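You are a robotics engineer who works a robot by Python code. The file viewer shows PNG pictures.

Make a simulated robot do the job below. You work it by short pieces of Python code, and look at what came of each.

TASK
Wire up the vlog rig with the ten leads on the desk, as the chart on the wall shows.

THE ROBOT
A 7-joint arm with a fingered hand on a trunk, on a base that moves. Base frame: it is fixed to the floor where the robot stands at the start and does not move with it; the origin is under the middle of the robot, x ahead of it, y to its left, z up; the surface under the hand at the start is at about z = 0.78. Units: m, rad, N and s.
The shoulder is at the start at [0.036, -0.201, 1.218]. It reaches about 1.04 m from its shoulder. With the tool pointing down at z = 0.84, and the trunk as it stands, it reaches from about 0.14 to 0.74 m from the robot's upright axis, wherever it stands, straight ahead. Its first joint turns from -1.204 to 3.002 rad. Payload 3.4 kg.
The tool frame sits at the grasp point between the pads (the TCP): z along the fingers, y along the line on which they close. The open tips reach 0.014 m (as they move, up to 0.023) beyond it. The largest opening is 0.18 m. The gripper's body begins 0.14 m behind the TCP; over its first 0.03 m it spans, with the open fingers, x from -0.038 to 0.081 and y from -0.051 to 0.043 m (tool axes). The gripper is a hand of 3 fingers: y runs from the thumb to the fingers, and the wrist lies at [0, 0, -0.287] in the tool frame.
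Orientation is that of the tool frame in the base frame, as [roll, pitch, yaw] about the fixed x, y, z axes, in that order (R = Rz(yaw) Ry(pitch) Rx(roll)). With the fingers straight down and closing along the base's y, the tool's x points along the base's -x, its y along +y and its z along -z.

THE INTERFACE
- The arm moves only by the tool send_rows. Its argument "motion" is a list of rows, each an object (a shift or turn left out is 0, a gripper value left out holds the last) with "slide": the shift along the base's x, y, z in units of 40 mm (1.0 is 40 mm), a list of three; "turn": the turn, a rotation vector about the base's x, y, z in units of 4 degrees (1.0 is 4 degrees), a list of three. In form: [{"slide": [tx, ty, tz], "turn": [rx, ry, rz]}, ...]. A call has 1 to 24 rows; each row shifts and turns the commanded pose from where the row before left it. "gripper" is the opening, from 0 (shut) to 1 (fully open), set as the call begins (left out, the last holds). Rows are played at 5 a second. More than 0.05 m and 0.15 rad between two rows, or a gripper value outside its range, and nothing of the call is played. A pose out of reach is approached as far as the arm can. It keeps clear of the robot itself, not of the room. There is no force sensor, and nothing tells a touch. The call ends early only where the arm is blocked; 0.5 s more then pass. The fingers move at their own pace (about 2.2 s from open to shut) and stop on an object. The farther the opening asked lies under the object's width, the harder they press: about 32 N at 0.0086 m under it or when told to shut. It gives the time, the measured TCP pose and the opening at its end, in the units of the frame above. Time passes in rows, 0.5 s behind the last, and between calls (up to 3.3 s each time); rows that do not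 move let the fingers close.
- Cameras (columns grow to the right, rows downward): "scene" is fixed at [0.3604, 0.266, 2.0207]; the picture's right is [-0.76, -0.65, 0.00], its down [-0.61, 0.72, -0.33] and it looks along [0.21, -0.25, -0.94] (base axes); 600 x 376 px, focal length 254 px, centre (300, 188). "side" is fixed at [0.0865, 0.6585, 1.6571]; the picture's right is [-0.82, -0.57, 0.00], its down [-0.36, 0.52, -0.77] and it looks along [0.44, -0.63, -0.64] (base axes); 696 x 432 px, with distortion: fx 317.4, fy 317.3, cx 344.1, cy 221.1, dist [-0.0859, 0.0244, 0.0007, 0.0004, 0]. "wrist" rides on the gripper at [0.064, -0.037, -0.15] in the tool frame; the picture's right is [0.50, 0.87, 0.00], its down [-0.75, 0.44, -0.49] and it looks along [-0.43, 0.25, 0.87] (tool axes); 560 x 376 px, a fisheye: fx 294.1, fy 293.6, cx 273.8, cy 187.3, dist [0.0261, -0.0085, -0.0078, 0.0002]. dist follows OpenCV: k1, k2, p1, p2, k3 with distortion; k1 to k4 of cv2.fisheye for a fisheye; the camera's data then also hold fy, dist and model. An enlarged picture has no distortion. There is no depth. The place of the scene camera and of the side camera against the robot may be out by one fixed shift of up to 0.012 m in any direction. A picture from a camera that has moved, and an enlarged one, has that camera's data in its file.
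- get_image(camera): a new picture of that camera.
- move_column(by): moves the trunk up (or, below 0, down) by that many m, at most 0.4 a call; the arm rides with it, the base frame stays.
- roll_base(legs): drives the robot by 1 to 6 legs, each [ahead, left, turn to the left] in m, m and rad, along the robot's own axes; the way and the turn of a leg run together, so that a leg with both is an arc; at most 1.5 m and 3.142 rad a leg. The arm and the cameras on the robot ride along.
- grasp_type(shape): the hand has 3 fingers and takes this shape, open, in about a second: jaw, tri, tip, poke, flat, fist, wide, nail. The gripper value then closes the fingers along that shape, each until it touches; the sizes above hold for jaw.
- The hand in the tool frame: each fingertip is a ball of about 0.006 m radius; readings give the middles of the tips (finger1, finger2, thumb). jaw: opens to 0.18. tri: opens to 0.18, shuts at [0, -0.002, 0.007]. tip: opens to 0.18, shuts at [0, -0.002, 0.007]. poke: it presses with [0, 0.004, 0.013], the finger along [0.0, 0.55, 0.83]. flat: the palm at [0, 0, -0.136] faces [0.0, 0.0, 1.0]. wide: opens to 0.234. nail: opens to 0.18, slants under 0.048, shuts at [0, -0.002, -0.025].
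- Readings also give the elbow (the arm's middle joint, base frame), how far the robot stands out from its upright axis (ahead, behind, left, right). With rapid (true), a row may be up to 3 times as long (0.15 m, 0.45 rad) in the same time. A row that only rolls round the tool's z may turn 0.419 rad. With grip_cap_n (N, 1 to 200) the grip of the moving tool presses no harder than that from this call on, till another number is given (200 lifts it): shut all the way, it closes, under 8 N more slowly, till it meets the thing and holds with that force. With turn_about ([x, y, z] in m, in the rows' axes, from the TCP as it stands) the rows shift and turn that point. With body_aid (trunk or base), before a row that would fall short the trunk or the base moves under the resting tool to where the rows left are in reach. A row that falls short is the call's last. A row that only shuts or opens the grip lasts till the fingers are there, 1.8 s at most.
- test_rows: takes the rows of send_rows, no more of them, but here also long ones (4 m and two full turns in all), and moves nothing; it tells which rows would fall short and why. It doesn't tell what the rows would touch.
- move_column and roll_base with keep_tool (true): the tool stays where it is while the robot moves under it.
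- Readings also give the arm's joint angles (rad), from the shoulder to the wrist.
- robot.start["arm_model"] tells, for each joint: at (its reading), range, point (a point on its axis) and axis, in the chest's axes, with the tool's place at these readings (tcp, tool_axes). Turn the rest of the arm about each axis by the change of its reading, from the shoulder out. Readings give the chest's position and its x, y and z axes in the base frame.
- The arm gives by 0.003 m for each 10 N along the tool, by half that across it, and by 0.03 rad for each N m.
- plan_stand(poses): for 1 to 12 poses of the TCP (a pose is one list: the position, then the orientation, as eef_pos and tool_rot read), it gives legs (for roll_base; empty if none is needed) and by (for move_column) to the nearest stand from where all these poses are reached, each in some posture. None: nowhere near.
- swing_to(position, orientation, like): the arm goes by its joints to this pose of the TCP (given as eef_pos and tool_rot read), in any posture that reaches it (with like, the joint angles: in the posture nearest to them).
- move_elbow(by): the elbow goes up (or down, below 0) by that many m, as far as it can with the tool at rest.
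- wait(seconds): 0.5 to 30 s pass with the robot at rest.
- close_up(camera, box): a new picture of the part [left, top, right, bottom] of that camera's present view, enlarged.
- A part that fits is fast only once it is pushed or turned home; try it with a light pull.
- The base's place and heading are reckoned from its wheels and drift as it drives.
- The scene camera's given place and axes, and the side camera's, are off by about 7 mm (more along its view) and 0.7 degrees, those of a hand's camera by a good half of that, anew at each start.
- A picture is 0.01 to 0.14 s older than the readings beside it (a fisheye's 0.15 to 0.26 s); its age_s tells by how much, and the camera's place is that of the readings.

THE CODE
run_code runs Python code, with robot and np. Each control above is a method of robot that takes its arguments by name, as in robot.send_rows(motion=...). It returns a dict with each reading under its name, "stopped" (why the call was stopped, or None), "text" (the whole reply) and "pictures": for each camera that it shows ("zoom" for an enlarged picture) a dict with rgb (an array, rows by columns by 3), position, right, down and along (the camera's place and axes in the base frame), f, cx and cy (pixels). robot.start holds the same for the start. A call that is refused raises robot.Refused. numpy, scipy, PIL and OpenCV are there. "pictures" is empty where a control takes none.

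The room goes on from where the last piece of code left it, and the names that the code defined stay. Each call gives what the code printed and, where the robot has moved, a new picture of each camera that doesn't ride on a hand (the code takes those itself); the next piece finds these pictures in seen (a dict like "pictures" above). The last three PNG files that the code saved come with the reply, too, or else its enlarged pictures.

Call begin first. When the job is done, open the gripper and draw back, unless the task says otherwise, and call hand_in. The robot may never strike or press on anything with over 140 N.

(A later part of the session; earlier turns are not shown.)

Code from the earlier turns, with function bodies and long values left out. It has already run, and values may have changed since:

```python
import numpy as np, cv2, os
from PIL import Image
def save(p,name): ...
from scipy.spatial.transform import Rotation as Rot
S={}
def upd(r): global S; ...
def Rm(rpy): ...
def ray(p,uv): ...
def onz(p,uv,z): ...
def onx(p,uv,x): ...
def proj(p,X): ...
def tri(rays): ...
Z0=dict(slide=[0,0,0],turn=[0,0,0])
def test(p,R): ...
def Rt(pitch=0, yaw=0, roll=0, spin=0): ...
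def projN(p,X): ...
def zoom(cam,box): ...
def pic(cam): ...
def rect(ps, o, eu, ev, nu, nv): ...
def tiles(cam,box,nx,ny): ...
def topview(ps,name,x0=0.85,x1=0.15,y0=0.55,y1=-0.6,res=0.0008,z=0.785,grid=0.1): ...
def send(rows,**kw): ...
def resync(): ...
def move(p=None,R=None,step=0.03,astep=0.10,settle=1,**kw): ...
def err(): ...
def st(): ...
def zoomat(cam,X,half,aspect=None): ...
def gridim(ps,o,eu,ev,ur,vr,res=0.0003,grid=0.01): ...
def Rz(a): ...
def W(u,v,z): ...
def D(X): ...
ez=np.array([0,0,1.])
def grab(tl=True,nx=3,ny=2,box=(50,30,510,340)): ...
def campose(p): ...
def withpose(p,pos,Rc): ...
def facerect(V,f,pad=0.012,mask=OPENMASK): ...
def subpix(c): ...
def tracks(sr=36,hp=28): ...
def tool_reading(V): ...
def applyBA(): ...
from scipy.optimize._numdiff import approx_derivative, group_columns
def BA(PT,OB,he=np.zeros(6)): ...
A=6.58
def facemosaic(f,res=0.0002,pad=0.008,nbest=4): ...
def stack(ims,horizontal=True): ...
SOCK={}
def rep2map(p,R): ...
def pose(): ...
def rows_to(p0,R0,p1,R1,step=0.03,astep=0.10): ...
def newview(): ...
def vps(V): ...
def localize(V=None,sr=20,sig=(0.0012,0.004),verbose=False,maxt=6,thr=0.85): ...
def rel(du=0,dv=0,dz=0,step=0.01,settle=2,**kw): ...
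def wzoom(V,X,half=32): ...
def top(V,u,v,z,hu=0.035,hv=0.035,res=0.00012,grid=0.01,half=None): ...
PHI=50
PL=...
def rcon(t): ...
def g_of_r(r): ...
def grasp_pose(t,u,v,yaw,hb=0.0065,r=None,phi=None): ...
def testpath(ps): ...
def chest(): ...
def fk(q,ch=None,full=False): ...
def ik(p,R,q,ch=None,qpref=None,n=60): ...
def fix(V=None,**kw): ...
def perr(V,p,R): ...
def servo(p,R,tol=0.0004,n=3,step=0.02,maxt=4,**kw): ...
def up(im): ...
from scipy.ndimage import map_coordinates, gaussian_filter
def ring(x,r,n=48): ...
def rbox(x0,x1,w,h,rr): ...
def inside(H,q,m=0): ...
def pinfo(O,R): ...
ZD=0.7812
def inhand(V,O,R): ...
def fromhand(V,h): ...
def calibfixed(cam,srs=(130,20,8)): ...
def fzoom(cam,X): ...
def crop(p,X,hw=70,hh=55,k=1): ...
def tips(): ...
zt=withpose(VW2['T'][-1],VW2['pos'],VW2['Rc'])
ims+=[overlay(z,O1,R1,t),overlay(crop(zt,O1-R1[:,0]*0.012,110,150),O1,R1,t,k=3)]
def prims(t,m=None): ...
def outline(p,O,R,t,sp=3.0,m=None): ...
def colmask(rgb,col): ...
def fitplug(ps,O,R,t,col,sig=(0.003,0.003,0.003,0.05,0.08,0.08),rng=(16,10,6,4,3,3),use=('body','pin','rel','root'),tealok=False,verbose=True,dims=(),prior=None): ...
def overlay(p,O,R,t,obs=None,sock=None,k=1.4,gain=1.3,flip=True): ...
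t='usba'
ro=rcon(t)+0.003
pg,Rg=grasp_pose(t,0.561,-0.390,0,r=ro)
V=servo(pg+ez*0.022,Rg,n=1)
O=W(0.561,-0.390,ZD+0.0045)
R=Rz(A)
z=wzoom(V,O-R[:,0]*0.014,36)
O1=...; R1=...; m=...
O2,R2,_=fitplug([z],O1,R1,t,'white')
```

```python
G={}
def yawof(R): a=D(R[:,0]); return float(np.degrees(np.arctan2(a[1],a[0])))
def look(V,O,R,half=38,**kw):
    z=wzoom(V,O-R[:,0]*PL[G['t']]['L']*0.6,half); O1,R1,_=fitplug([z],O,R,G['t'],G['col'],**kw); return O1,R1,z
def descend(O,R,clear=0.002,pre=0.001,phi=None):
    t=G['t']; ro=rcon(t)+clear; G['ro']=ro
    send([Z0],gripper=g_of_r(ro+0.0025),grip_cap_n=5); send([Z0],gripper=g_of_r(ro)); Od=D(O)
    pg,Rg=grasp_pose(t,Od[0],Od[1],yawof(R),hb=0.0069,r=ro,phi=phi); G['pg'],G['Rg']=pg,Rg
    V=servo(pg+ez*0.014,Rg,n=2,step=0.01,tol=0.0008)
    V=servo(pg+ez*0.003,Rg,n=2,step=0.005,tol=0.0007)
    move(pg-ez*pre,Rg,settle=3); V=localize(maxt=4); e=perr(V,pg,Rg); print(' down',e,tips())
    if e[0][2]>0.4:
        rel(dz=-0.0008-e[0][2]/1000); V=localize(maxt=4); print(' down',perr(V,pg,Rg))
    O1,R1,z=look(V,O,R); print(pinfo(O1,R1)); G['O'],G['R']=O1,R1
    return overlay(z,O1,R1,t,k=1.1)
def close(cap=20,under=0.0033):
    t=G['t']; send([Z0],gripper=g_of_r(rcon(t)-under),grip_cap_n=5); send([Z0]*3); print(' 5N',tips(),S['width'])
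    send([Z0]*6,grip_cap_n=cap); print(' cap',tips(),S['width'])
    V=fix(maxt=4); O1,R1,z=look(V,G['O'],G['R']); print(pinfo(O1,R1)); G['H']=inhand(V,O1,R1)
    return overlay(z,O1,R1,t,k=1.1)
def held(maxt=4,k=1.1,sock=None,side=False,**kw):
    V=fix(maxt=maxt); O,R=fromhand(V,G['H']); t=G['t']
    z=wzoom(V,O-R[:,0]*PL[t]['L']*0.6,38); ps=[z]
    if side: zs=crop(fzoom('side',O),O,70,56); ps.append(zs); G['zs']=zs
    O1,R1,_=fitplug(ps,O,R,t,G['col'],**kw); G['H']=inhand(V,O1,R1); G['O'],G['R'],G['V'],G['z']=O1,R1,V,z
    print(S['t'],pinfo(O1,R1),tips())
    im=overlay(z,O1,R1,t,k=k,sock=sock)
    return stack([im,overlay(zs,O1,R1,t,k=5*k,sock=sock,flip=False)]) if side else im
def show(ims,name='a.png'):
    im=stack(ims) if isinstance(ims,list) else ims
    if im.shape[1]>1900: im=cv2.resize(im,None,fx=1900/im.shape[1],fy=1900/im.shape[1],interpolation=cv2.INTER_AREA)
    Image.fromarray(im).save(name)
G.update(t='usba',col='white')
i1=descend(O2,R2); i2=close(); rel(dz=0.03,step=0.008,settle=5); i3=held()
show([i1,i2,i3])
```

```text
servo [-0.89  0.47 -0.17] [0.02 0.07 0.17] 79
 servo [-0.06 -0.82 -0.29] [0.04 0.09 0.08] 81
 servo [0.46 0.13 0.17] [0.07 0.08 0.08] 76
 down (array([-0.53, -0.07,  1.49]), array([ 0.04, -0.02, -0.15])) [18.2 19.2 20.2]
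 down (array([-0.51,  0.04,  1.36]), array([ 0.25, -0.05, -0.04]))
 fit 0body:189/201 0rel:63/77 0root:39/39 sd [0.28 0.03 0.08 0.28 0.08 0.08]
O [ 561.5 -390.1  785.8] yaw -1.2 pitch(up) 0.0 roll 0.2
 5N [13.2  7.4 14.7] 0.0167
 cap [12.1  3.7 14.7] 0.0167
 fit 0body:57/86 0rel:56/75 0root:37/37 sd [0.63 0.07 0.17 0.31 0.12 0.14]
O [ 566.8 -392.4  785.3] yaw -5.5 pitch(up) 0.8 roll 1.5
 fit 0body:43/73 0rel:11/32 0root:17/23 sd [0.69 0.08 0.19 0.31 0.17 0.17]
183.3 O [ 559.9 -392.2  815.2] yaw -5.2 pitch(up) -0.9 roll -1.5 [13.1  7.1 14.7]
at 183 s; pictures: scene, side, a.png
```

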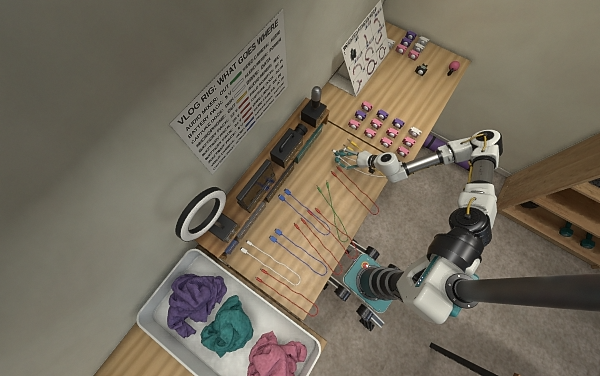

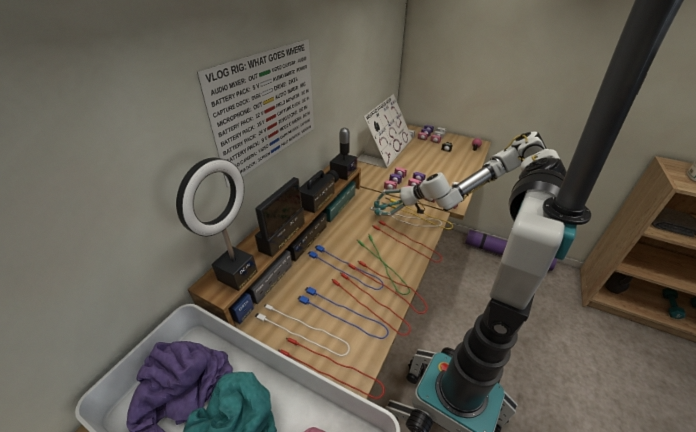

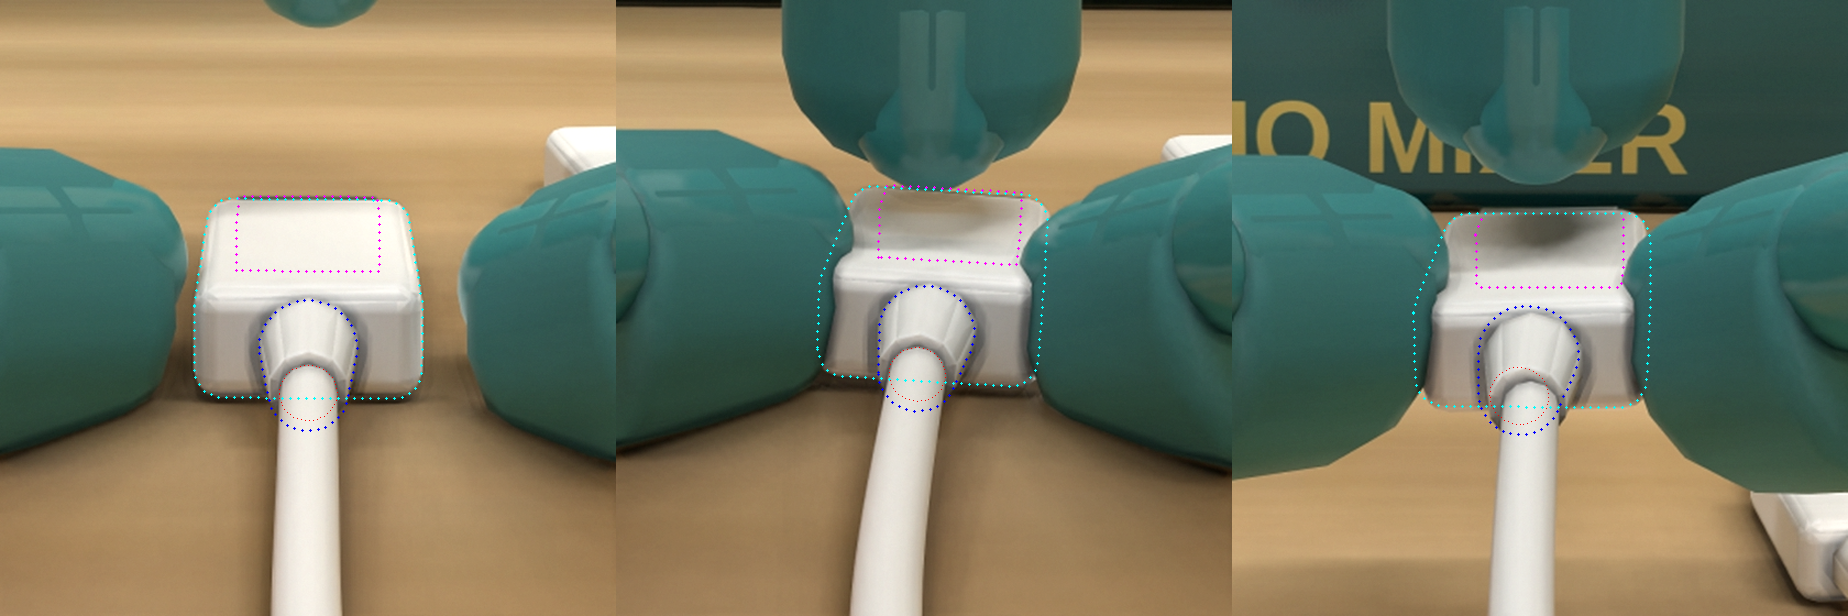

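```python
V=G['V']; X=G['O']-G['R'][:,0]*0.016
ims=[]
def snap(): 
    z=wzoom(V,X,38); V['T'].pop(); print(S['t'],tips(),np.array(S['fingertips'])[:,2]*1000,S['width']); return cv2.resize(up(z['rgb'])[60:500,60:500],None,fx=1,fy=1)
send([Z0]*2); ims.append(snap())
send([Z0]*2,gripper=0.0,grip_cap_n=15); ims.append(snap())
for i in range(6):
    send([Z0]*5); ims.append(snap())
show(stack([stack(ims[:4]),stack(ims[4:])],False))
```

```text
184.0 [13.6  9.7 14.7] [7.  5.  7.2] 0.0171
184.8 [12.9  1.7 10.5] [7.6 3.  6.8] 0.0131
186.0 [11.5  1.7 10.5] [7.3 3.  6.8] 0.0131
187.1 [11.5  1.7 12.1] [7.3 3.  5.9] 0.0125
188.2 [11.8  1.7 12.1] [7.1 3.  5.9] 0.0125
189.3 [11.8  1.7 12.1] [7.1 3.  5.9] 0.0125
190.4 [11.8  1.7 12.1] [7.1 3.  5.9] 0.0125
191.5 [11.8  1.7 12.1] [7.1 3.  5.9] 0.0125
at 192 s; pictures: scene, side, a.png
```

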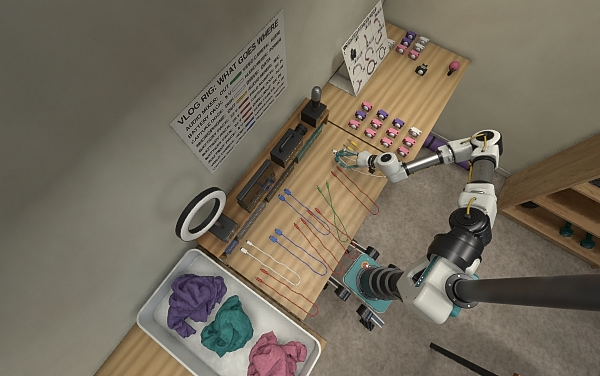

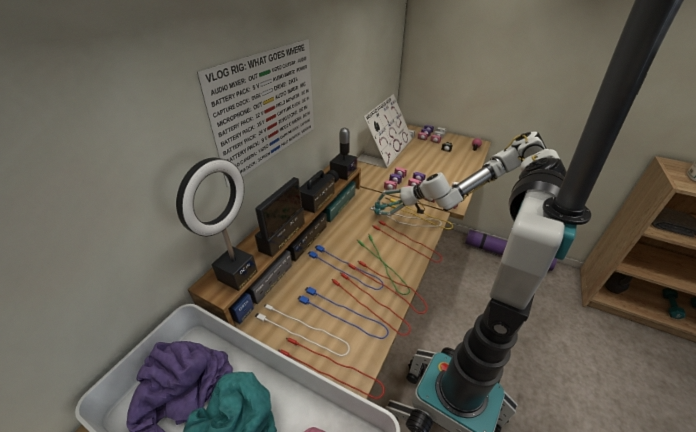

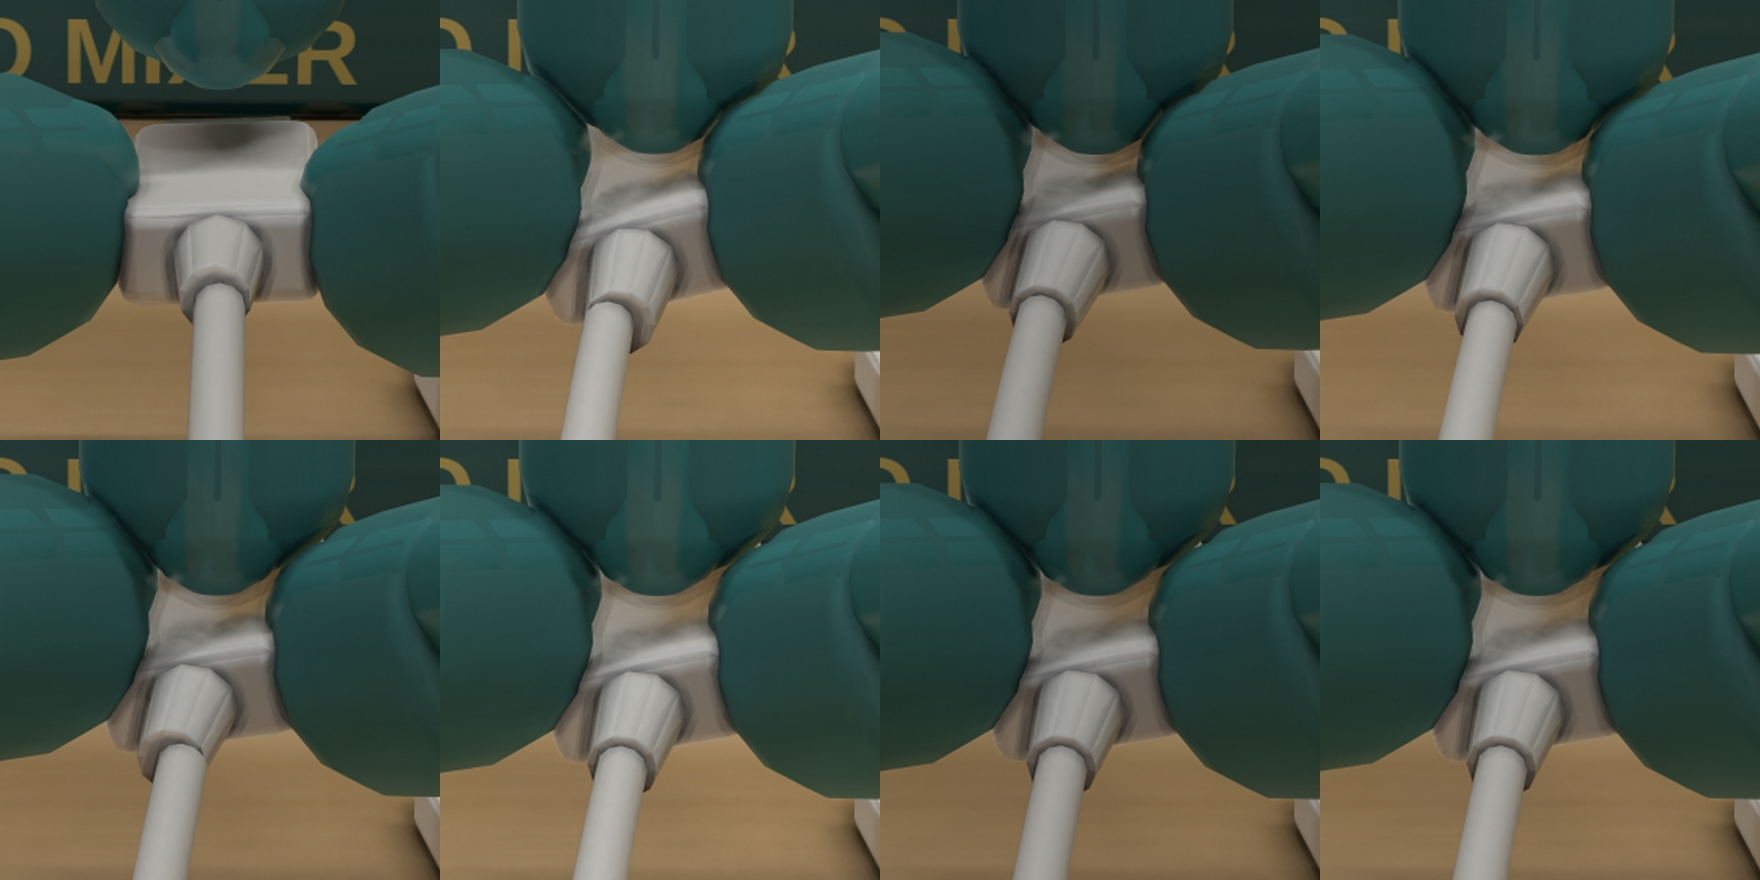

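```python
V=fix(maxt=4)
servo(G['pg']+ez*0.005,G['Rg'],n=1,step=0.008); move(G['pg']+ez*0.002,G['Rg'],settle=2)
send([Z0],gripper=g_of_r(G['ro']+0.003),grip_cap_n=5); send([Z0]*2)
rel(dz=0.016,step=0.008); V=fix(maxt=4)
O,R,z=look(V,W(0.5615,-0.391,ZD+0.0045),Rz(A-2),rng=(25,16,10,6,4,3,3)); print(pinfo(O,R))
show([overlay(z,O,R,G['t'])])
```

```text
servo [0.24 0.96 0.13] [ 0.32  0.01 -0.16] 76
 fit 0body:180/180 0pin:33/34 0rel:65/79 0root:36/39 sd [0.28 0.03 0.11 0.24 0.08 0.08]
O [ 563.9 -394.   786. ] yaw -11.7 pitch(up) -0.1 roll -0.1
at 198 s; pictures: scene, side, a.png
```

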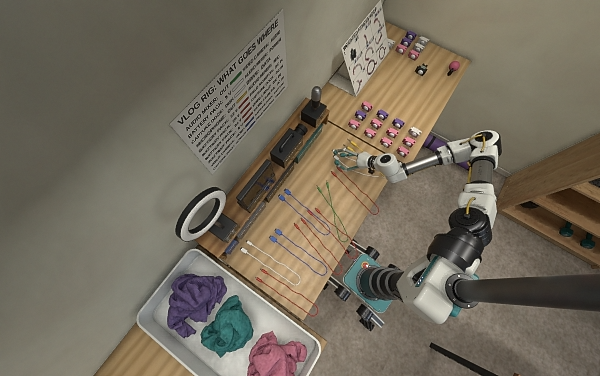

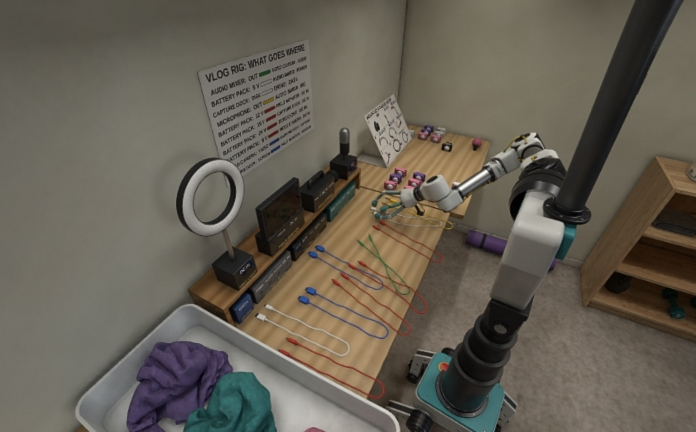

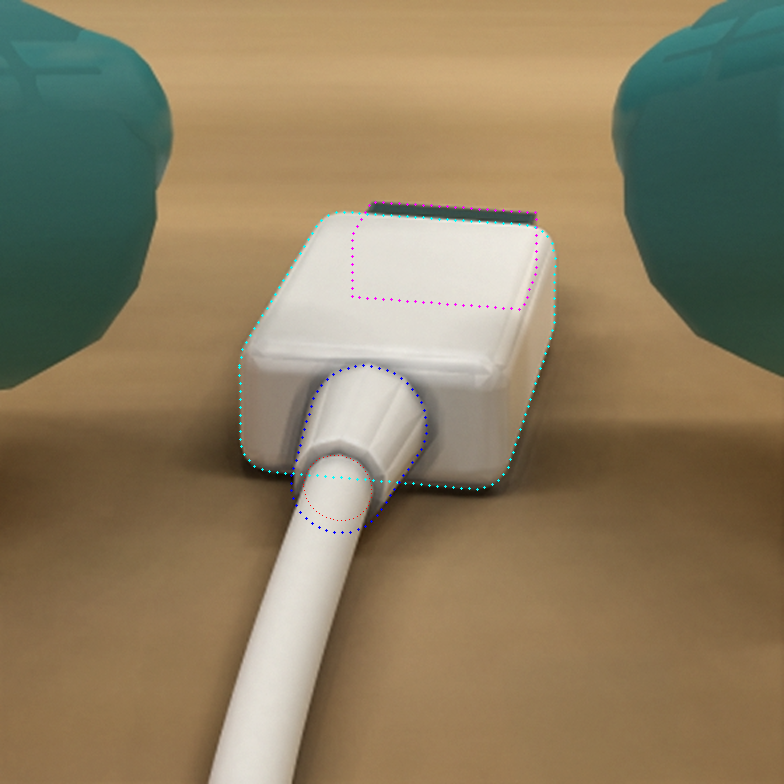

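```python
def descend(O,R,clear=0.002,pre=0.0015,phi=None,hb=0.0083,dp=None):
    t=G['t']; ro=rcon(t)+clear; G['ro']=ro
    send([Z0],gripper=g_of_r(ro+0.0025),grip_cap_n=5); send([Z0],gripper=g_of_r(ro)); Od=D(O)
    if dp is not None: PL[t]['dp']=dp
    pg,Rg=grasp_pose(t,Od[0],Od[1],yawof(R),hb=hb,r=ro,phi=phi); G['pg'],G['Rg']=pg,Rg
    V=servo(pg+ez*0.013,Rg,n=2,step=0.01,tol=0.001)
    V=servo(pg+ez*0.002,Rg,n=2,step=0.005,tol=0.0007)
    move(pg-ez*pre,Rg,settle=3); V=localize(maxt=4); e=perr(V,pg,Rg); print(' down',e,tips())
    if e[0][2]<-pre*1000+0.6:
        rel(dz=-0.001); V=localize(maxt=4); print(' down',perr(V,pg,Rg))
    O1,R1,z=look(V,O,R); print(pinfo(O1,R1)); G['O'],G['R'],G['V']=O1,R1,V
    return overlay(z,O1,R1,t,k=1.1)
def snap():
    z=zoom('wrist',[272-38,157-38,272+38,157+38]); print(S['t'],tips(),np.array(S['fingertips'])[:,2]*1000,S['width']); return up(z['rgb'])[60:500,60:500]
descend(O,R); print(projN(vps(G['V'])[0],G['O']-G['R'][:,0]*0.016))
ims=[snap()]
send([Z0],gripper=0.0,grip_cap_n=3); ims.append(snap())
send([Z0]*5); ims.append(snap())
send([Z0]*5); ims.append(snap())
rel(dz=0.02,step=0.005,settle=1); ims.append(snap())
for i in range(3): send([Z0]*5); ims.append(snap())
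show(stack([stack(ims[:4]),stack(ims[4:])],False))
```

```text
servo [-0.15 -1.42  1.12] [-0.02  0.12  0.56] 78
 servo [-0.52  0.04  0.25] [-0.17 -0.02 -0.46] 78
 servo [ 0.25 -0.53 -0.2 ] [-0.11  0.04  0.01] 76
 down (array([ 0.56,  0.54, -0.64]), array([-0.14,  0.  , -0.01])) [18.6 18.1 18. ]
 fit 0body:201/211 0rel:63/78 0root:39/39 sd [0.26 0.06 0.08 0.24 0.08 0.08]
O [ 564.2 -394.   785.8] yaw -11.7 pitch(up) 0.1 roll -0.0
[[273.3029 147.792 ]]
204.0 [18.6 18.1 18. ] [7.9 6.9 8.3] 0.0232
205.2 [15.6  2.6 15.9] [7.5 6.1 6.9] 0.0134
206.6 [14.1  1.7 15. ] [7.9 5.9 7.8] 0.0131
207.7 [13.9  1.7 15. ] [7.3 5.9 7.8] 0.0139
209.2 [15.2  1.7 15. ] [7.3 5.9 7.8] 0.0141
210.3 [15.2  1.7 15. ] [7.3 5.9 7.8] 0.0141
211.4 [15.2  1.7 15. ] [7.3 5.9 7.8] 0.0141
212.5 [15.2  1.7 15. ] [7.3 5.9 7.8] 0.0141
at 213 s; pictures: scene, side, a.png
```

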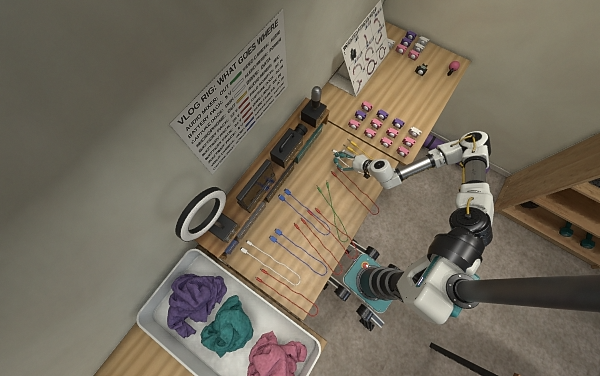

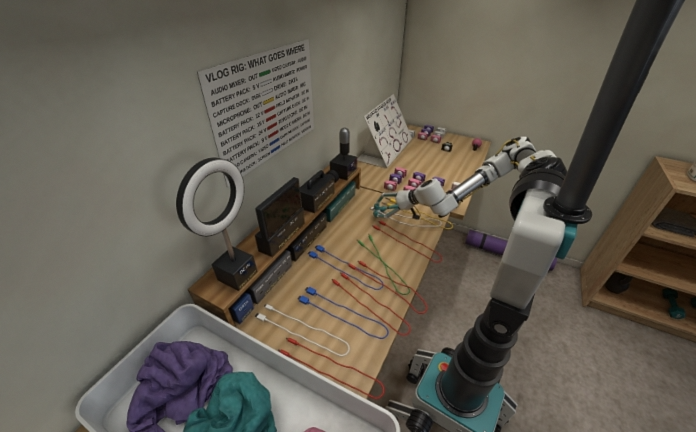

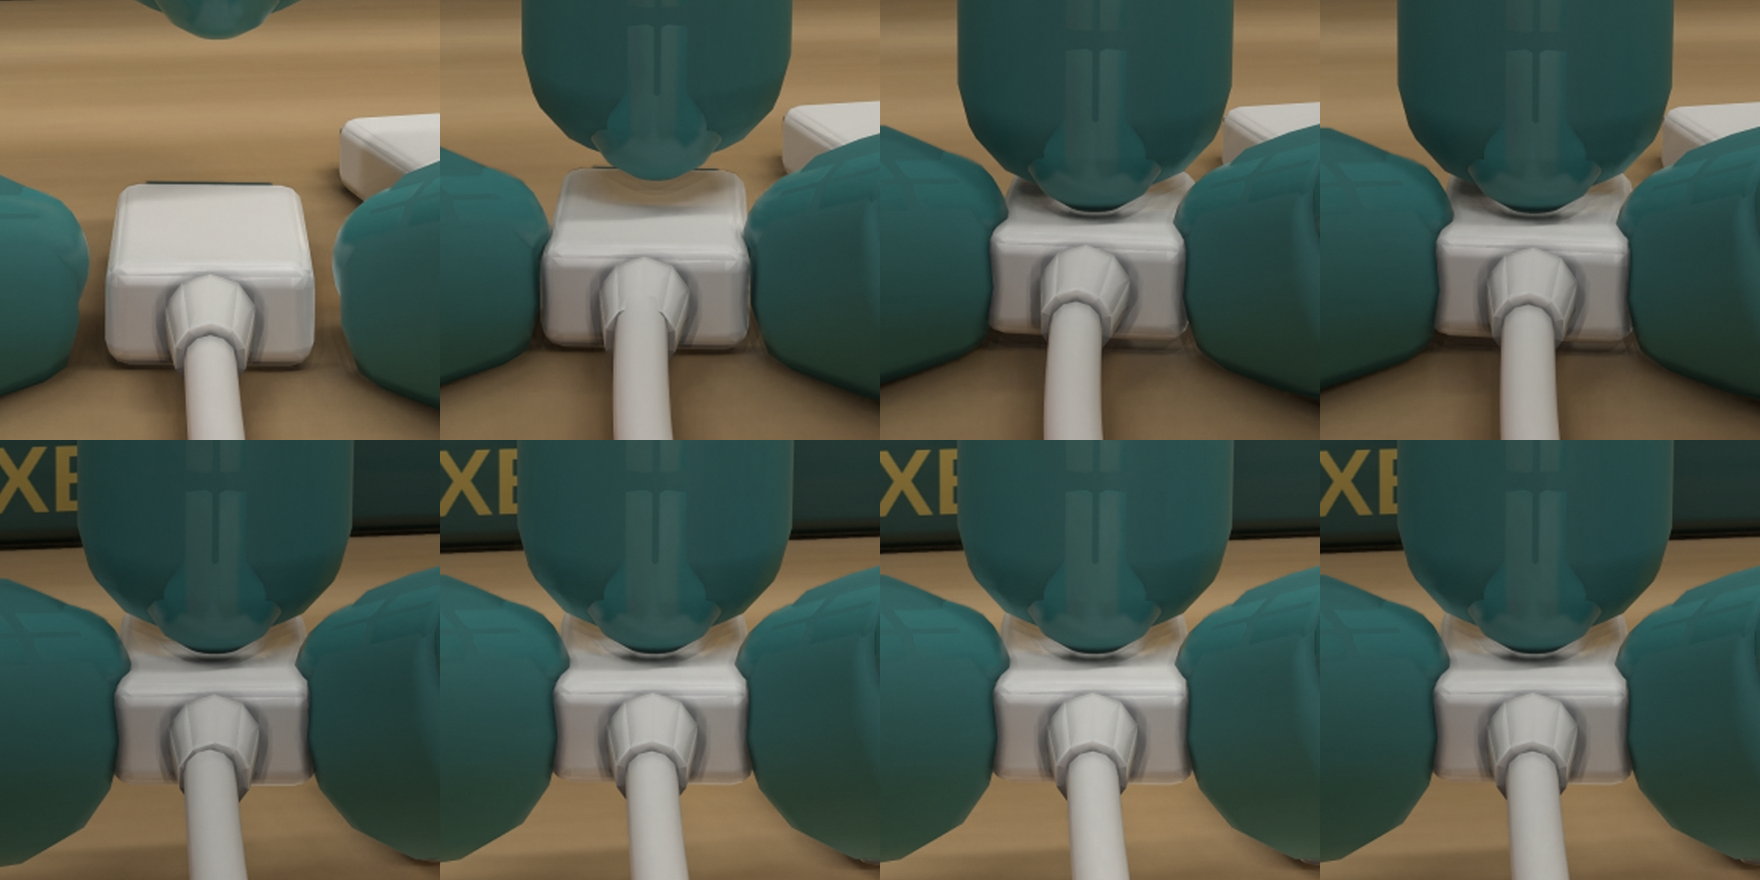

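```python
def tool_for(O,R):
    Rt_=R@G['H'][1].T; return O-Rt_@G['H'][0],Rt_
def moveplug(u,v,z,yaw=0,pitch=0,step=0.015,settle=0,**kw):
    R=Rz(A+yaw)@Rot.from_euler('y',-pitch,degrees=True).as_matrix()
    if PL[G['t']]['kind']=='cyl': # keep the hand upright for round plugs
        a=G['H'][1][:,0]; y=np.cross(np.array([0.8660254*-np.sin(np.radians(PHI)),0.5*np.sin(np.radians(PHI)),-np.cos(np.radians(PHI))]),a); y/=np.linalg.norm(y)
        G['H']=(G['H'][0],np.stack([a,y,np.cross(a,y)],1))
    p,Rw=tool_for(W(u,v,z),R); return move(p,Rw,step=step,astep=0.06,settle=settle,**kw)
G['H']=inhand(G['V'],G['O']+G['R'][:,0]*0.001+ez*0.001,G['R'])
i1=held(sig=(0.001,0.003,0.003,0.05,0.08,0.08))
moveplug(0.575,-0.385,0.86,-8); moveplug(0.61,-0.30,0.87,0); moveplug(0.64,-0.21,0.86,0); s=SOCK['batt.5']; moveplug(s[0]-0.03,s[1],s[2],settle=4)
i2=held(side=True,sock='batt.5'); st()
show([i1,i2])
```

```text
fit 0body:44/56 0rel:61/77 0root:41/41 sd [0.51 0.12 0.19 0.38 0.17 0.11]
212.5 O [ 565.6 -393.7  805.8] yaw -12.1 pitch(up) 0.4 roll 0.3 [15.2  1.7 15. ]
 fit 0body:41/43 0rel:60/78 0root:39/39 1body:7/7 1pin:31/32 sd [0.27 0.05 0.13 0.52 0.18 0.11]
219.3 O [ 674.5 -191.   816.6] yaw -0.4 pitch(up) 0.7 roll -0.0 [15.3  1.7 15. ]
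t 219.3 p [0.671, -0.1137, 0.8291] w 0.0135 q [1.061, 0.801, -1.595, 2.011, 0.14, -1.121, 0.403] elb [0.2821, -0.4556, 1.0562] err [-0.86  0.13 -0.61] [ 0.03  0.06 -0.06]
at 220 s; pictures: scene, side, a.png
```

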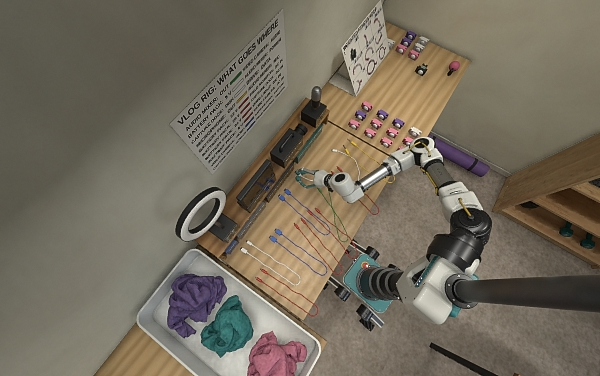

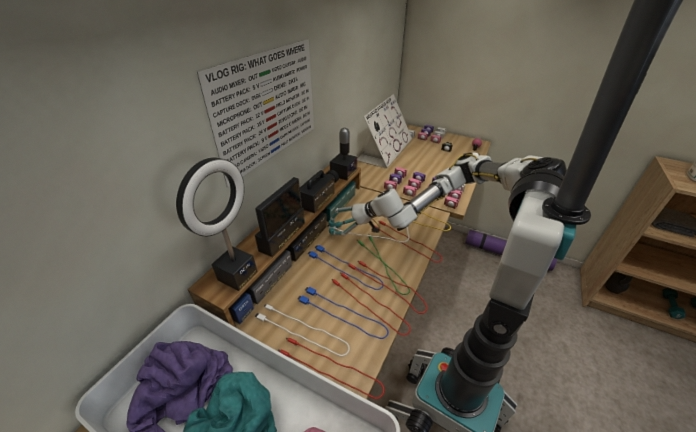

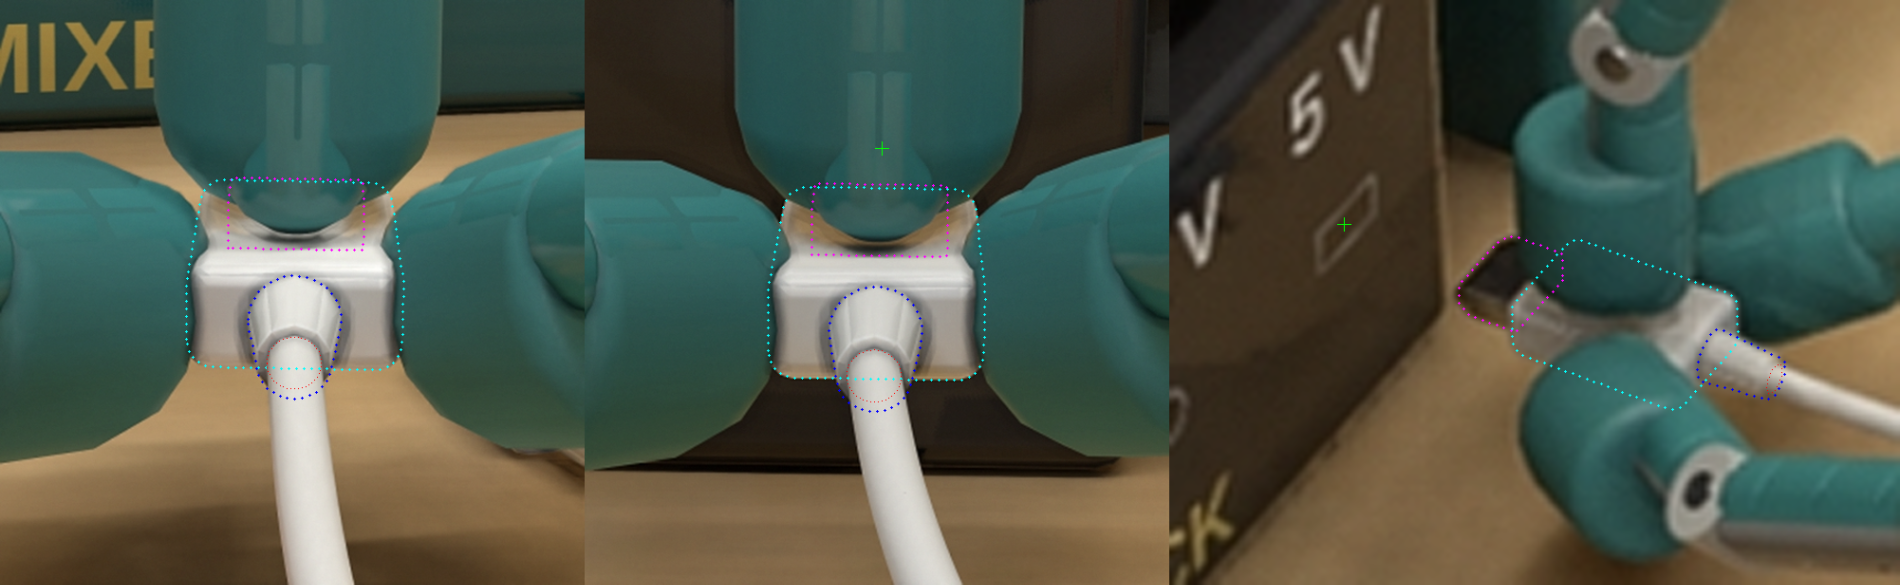

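```python
def tiperr(sock):
    T=D(G['O']+G['R'][:,0]*PL[G['t']]['lp']); return (T-SOCK[sock])*1000
def align(sock,gap=0.002,n=4,tol=0.3,side=True,**kw):
    s=SOCK[sock]
    for i in range(n):
        moveplug(s[0]-PL[G['t']]['lp']-gap,s[1],s[2],step=0.006,settle=3); im=held(side=side,sock=sock,verbose=False,**kw); e=tiperr(sock); print('  tip',e.round(2),'n',G['V']['n'])
        if np.abs(e[1:]).max()<tol: break
    G['tp0']=G['V']['tp'].copy(); G['H0']=G['H']; G['tR0']=G['V']['tR'].copy(); G['cmdu']=0
    return im
def push(sock,du,side=True,dv=0,dz=0,**kw):
    rel(du=du,dv=dv,dz=dz,step=0.001,settle=2); G['cmdu']+=du
    im=held(side=side,sock=sock,verbose=False,**kw)
    print('  cmd %.1f hand'%(G['cmdu']*1000),(D(G['V']['tp']-G['tp0'])*1000).round(2),'tip',tiperr(sock).round(2),'gap %.1f'%((SOCK[sock][0]-D(G['O'])[0])*1000),'slip',((G['H'][0]-G['H0'][0])@G['H0'][1]*1000).round(1))
    return im
sk='batt.5'
i1=align(sk)
i2=push(sk,0.003); i3=push(sk,0.002)
show(stack([i1,i2,i3],False))
```

```text
221.7 O [ 692.2 -191.9  815.9] yaw 0.1 pitch(up) -1.3 roll -1.9 [14.6  1.7 15. ]
  tip [-3.01 -0.67 -0.73] n 64
222.6 O [ 695.2 -191.5  814.8] yaw 0.3 pitch(up) 0.8 roll 4.4 [14.2  1.7 15.9]
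  tip [ 0.08 -0.23 -1.57] n 76
223.8 O [ 691.2 -191.2  818.5] yaw 0.4 pitch(up) 1.0 roll 2.3 [14.6  1.7 15.9]
  tip [-4.02  0.05  2.15] n 68
224.9 O [ 695.2 -191.7  816.3] yaw -0.9 pitch(up) 1.1 roll -5.6 [14.4  1.7 14.6]
  tip [ 0.05 -0.6  -0.04] n 71
226.1 O [ 695.2 -190.9  816.4] yaw 1.2 pitch(up) 1.9 roll -4.7 [14.4  1.7 14.6]
  cmd 3.0 hand [ 2.92  0.46 -0.85] tip [0.03 0.5  0.25] gap 8.9 slip [-2.9  0.2  1.1]
227.0 O [ 696.3 -190.8  816.6] yaw 1.8 pitch(up) 2.8 roll -6.0 [16.   1.7 14.6]
  cmd 5.0 hand [ 4.3   0.55 -0.91] tip [1.07 0.66 0.61] gap 7.9 slip [-3.2  0.1  1.4]
at 227 s; pictures: scene, side, a.png
```

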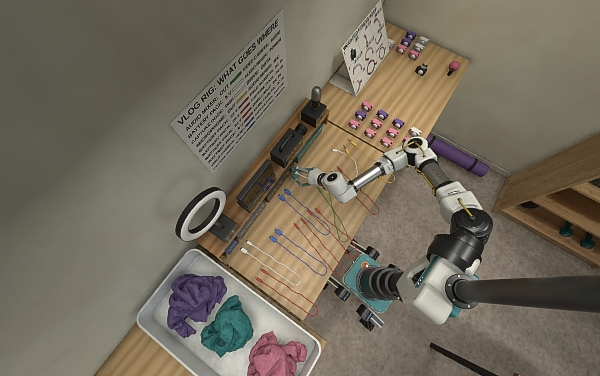

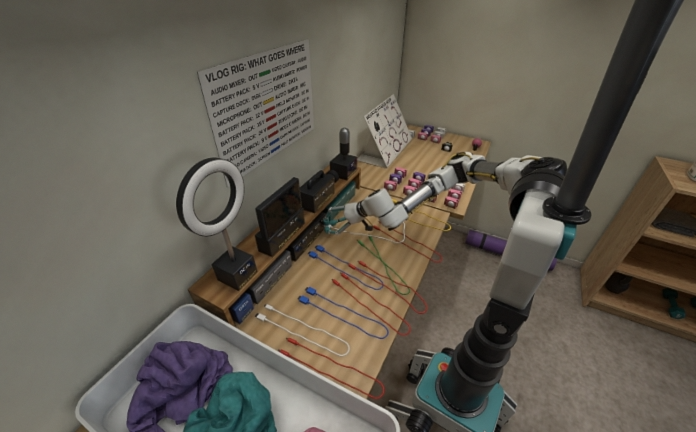

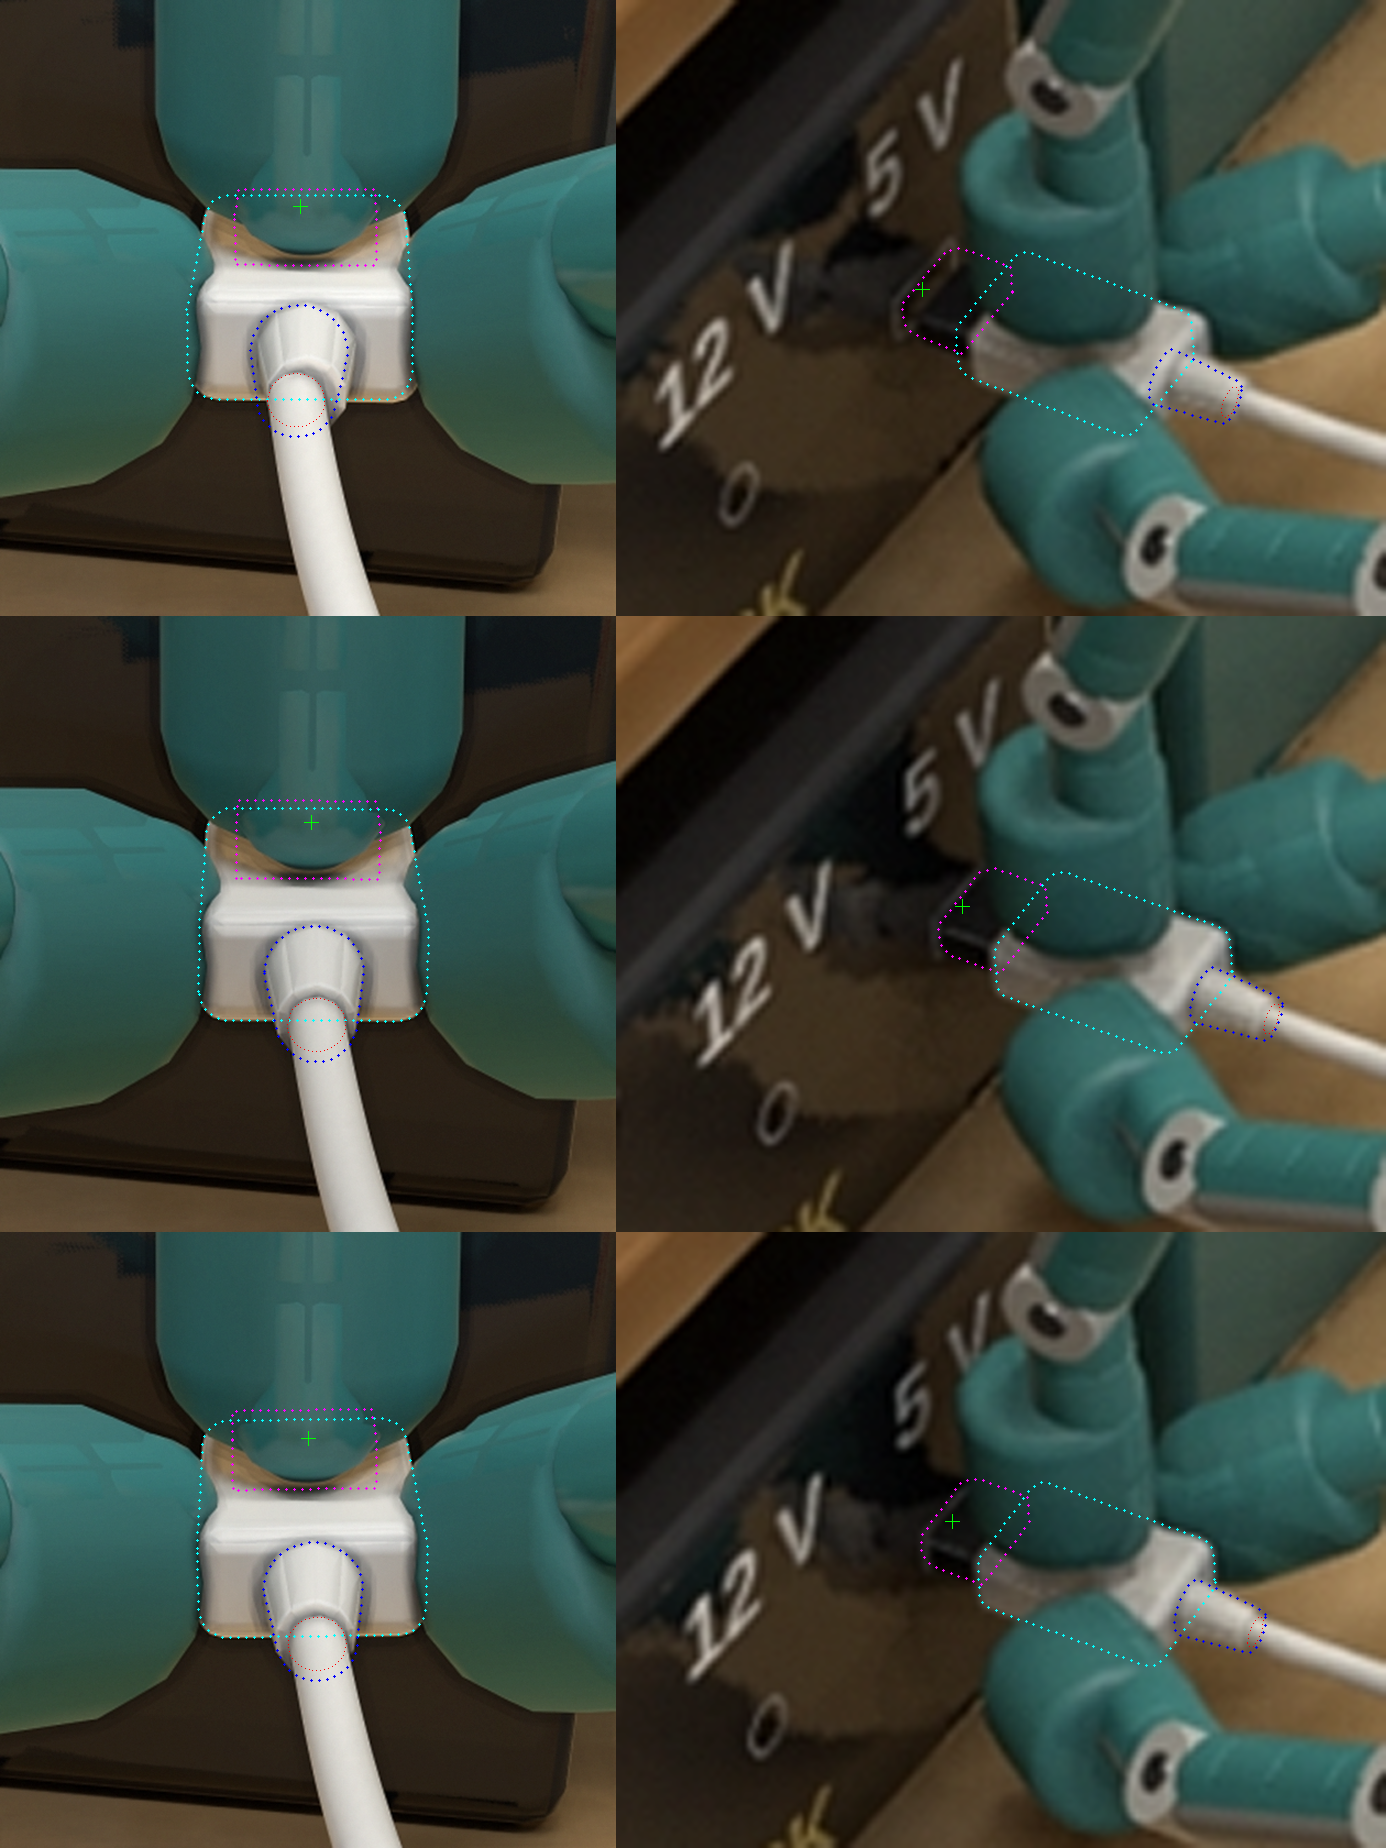

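```python
rel(du=-0.022,step=0.004,settle=2)
i1=held(rng=(8,5,3,3),sig=(0.001,0.002,0.002,0.05,0.05,0.05))
moveplug(s[0]-0.032,s[1],s[2],step=0.006,settle=3)
i2=held(side=True,rng=(5,4,3,3),sig=(0.002,0.002,0.002,0.03,0.03,0.03),sock=sk)
show([i1,i2])
```

```text
fit 0body:39/46 0rel:50/80 0root:22/38 sd [0.53 0.06 0.24 0.54 0.24 0.13]
228.9 O [ 676.7 -190.7  817.2] yaw 0.2 pitch(up) 1.9 roll -4.8 [15.4  1.7 14.6]
 fit 0body:34/42 0rel:44/78 0root:38/39 1body:6/7 1pin:29/31 sd [0.3  0.07 0.18 0.55 0.21 0.14]
230.0 O [ 671.5 -191.6  816.1] yaw -0.5 pitch(up) -1.5 roll 0.1 [15.4  1.7 14.6]
at 230 s; pictures: scene, side, a.png
```

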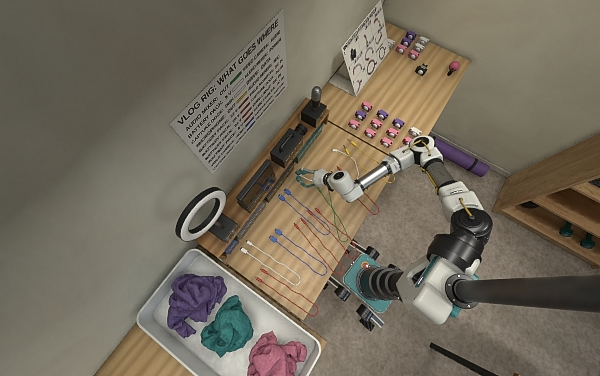

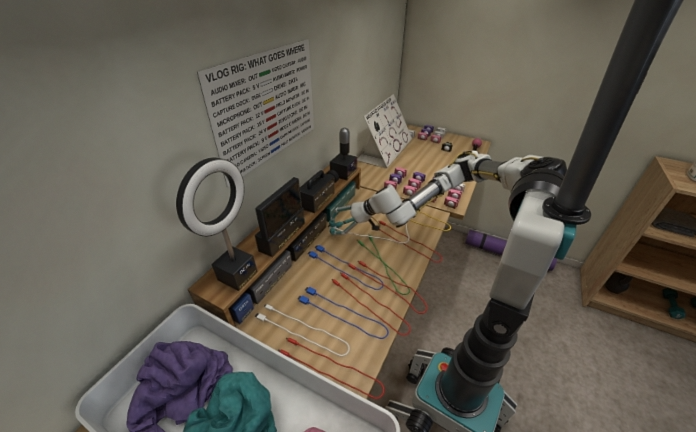

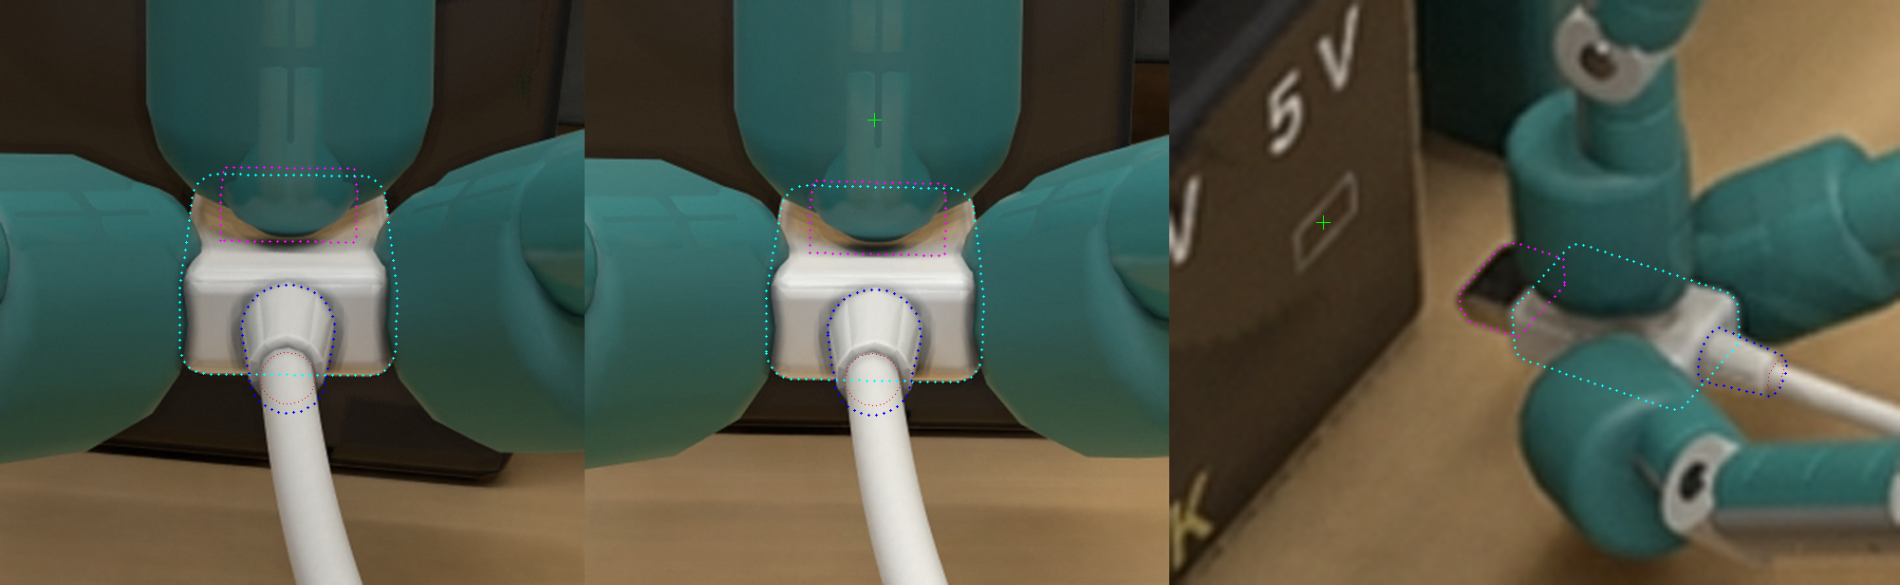

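```python
def score(obs,ps,O,R,t):
    PR=prims(t); sc=0
    for pi,n,i,j,f,Q,N,w in obs:
        r=((projN(ps[pi],O+(PR[n][i]*(1-f)+PR[n][j]*f)@R.T)-Q)*N).sum(1); sc+=w*(2 if n=='root' else 1)*np.exp(-0.5*(r/0.7)**2).sum()
    return sc
def multifit(ps,O,R,t,col,sig,starts=None,rng=(6,4,3,2.5),**kw):
    L=PL[t]['L']; res=[]
    for dpit,dyaw,dz in starts or [(0,0,0),(2,0,0),(-2,0,0),(0,2,0),(0,-2,0),(0,0,0.0005),(0,0,-0.0005)]:
        R_=R@Rot.from_euler('yz',[-dpit,dyaw],degrees=True).as_matrix(); O_=O-R[:,0]*L+R_[:,0]*L+ez*dz
        try: O1,R1,obs=fitplug(ps,O_,R_,t,col,sig=sig,rng=rng,verbose=False,**kw)
        except Exception as e: continue
        res.append((score(obs,ps,O1,R1,t),O1,R1))
    res.sort(key=lambda a:-a[0]); return res
def held(maxt=4,k=1.1,sock=None,side=False,multi=True,sig=(0.001,0.002,0.002,0.04,0.05,0.05),nprint=1,**kw):
    V=fix(maxt=maxt); O,R=fromhand(V,G['H']); t=G['t']
    z=wzoom(V,O-R[:,0]*PL[t]['L']*0.7,33); ps=[z]
    if side: zs=crop(fzoom('side',O),O,70,56); G['zs']=zs
    if side is True: ps.append(zs)
    res=multifit(ps,O,R,t,G['col'],sig,starts=None if multi else [(0,0,0)],**kw); _,O1,R1=res[0]
    G['H']=inhand(V,O1,R1); G['O'],G['R'],G['V'],G['z']=O1,R1,V,z
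    for sc,o,r in res[:nprint]: print('%.1f sc %d'%(S['t'],sc),pinfo(o,r),tips(),'n',V['n'])
    im=overlay(z,O1,R1,t,k=k,sock=sock,gain=1.0 if G['col']=='white' else 1.4)
    return stack([im,overlay(zs,O1,R1,t,k=5*k,sock=sock,flip=False)]) if side else im
moveplug(s[0]-0.07,s[1],s[2],step=0.01,settle=3)
i1=held(side=False,nprint=7); i2=held(side=True,nprint=7,k=1.5)
show([i2])
```

```text
231.5 sc 111 O [ 634.5 -190.4  819.4] yaw 0.6 pitch(up) 4.6 roll 0.7 [15.4  1.7 14.6] n 84
231.5 sc 111 O [ 634.6 -190.4  819.4] yaw 0.6 pitch(up) 4.6 roll 0.8 [15.4  1.7 14.6] n 84
231.5 sc 110 O [ 634.6 -190.4  819.4] yaw 0.6 pitch(up) 4.6 roll 0.8 [15.4  1.7 14.6] n 84
231.5 sc 109 O [ 634.6 -190.4  819.4] yaw 0.6 pitch(up) 4.6 roll 0.8 [15.4  1.7 14.6] n 84
231.5 sc 107 O [ 634.8 -190.5  819.3] yaw 0.4 pitch(up) 4.5 roll 0.9 [15.4  1.7 14.6] n 84
231.5 sc 97 O [ 634.7 -190.6  818.5] yaw 0.2 pitch(up) 3.2 roll -0.2 [15.4  1.7 14.6] n 84
231.5 sc 44 O [ 634.3 -190.7  817.7] yaw -0.0 pitch(up) 0.6 roll -0.1 [15.4  1.7 14.6] n 84
231.5 sc 126 O [ 634.7 -190.4  819.3] yaw 0.6 pitch(up) 4.4 roll 1.2 [15.4  1.7 14.6] n 84
231.5 sc 125 O [ 634.6 -190.4  819.4] yaw 0.6 pitch(up) 4.5 roll 1.2 [15.4  1.7 14.6] n 84
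231.5 sc 124 O [ 634.5 -190.4  819.4] yaw 0.6 pitch(up) 4.5 roll 1.2 [15.4  1.7 14.6] n 84
231.5 sc 123 O [ 634.5 -190.4  819.4] yaw 0.6 pitch(up) 4.5 roll 1.1 [15.4  1.7 14.6] n 84
231.5 sc 123 O [ 634.5 -190.4  819.4] yaw 0.6 pitch(up) 4.5 roll 1.0 [15.4  1.7 14.6] n 84
231.5 sc 123 O [ 634.4 -190.4  819.5] yaw 0.6 pitch(up) 4.6 roll 1.0 [15.4  1.7 14.6] n 84
231.5 sc 114 O [ 634.3 -190.5  818.8] yaw 0.5 pitch(up) 3.4 roll -0.3 [15.4  1.7 14.6] n 84
at 232 s; pictures: scene, side, a.png
```

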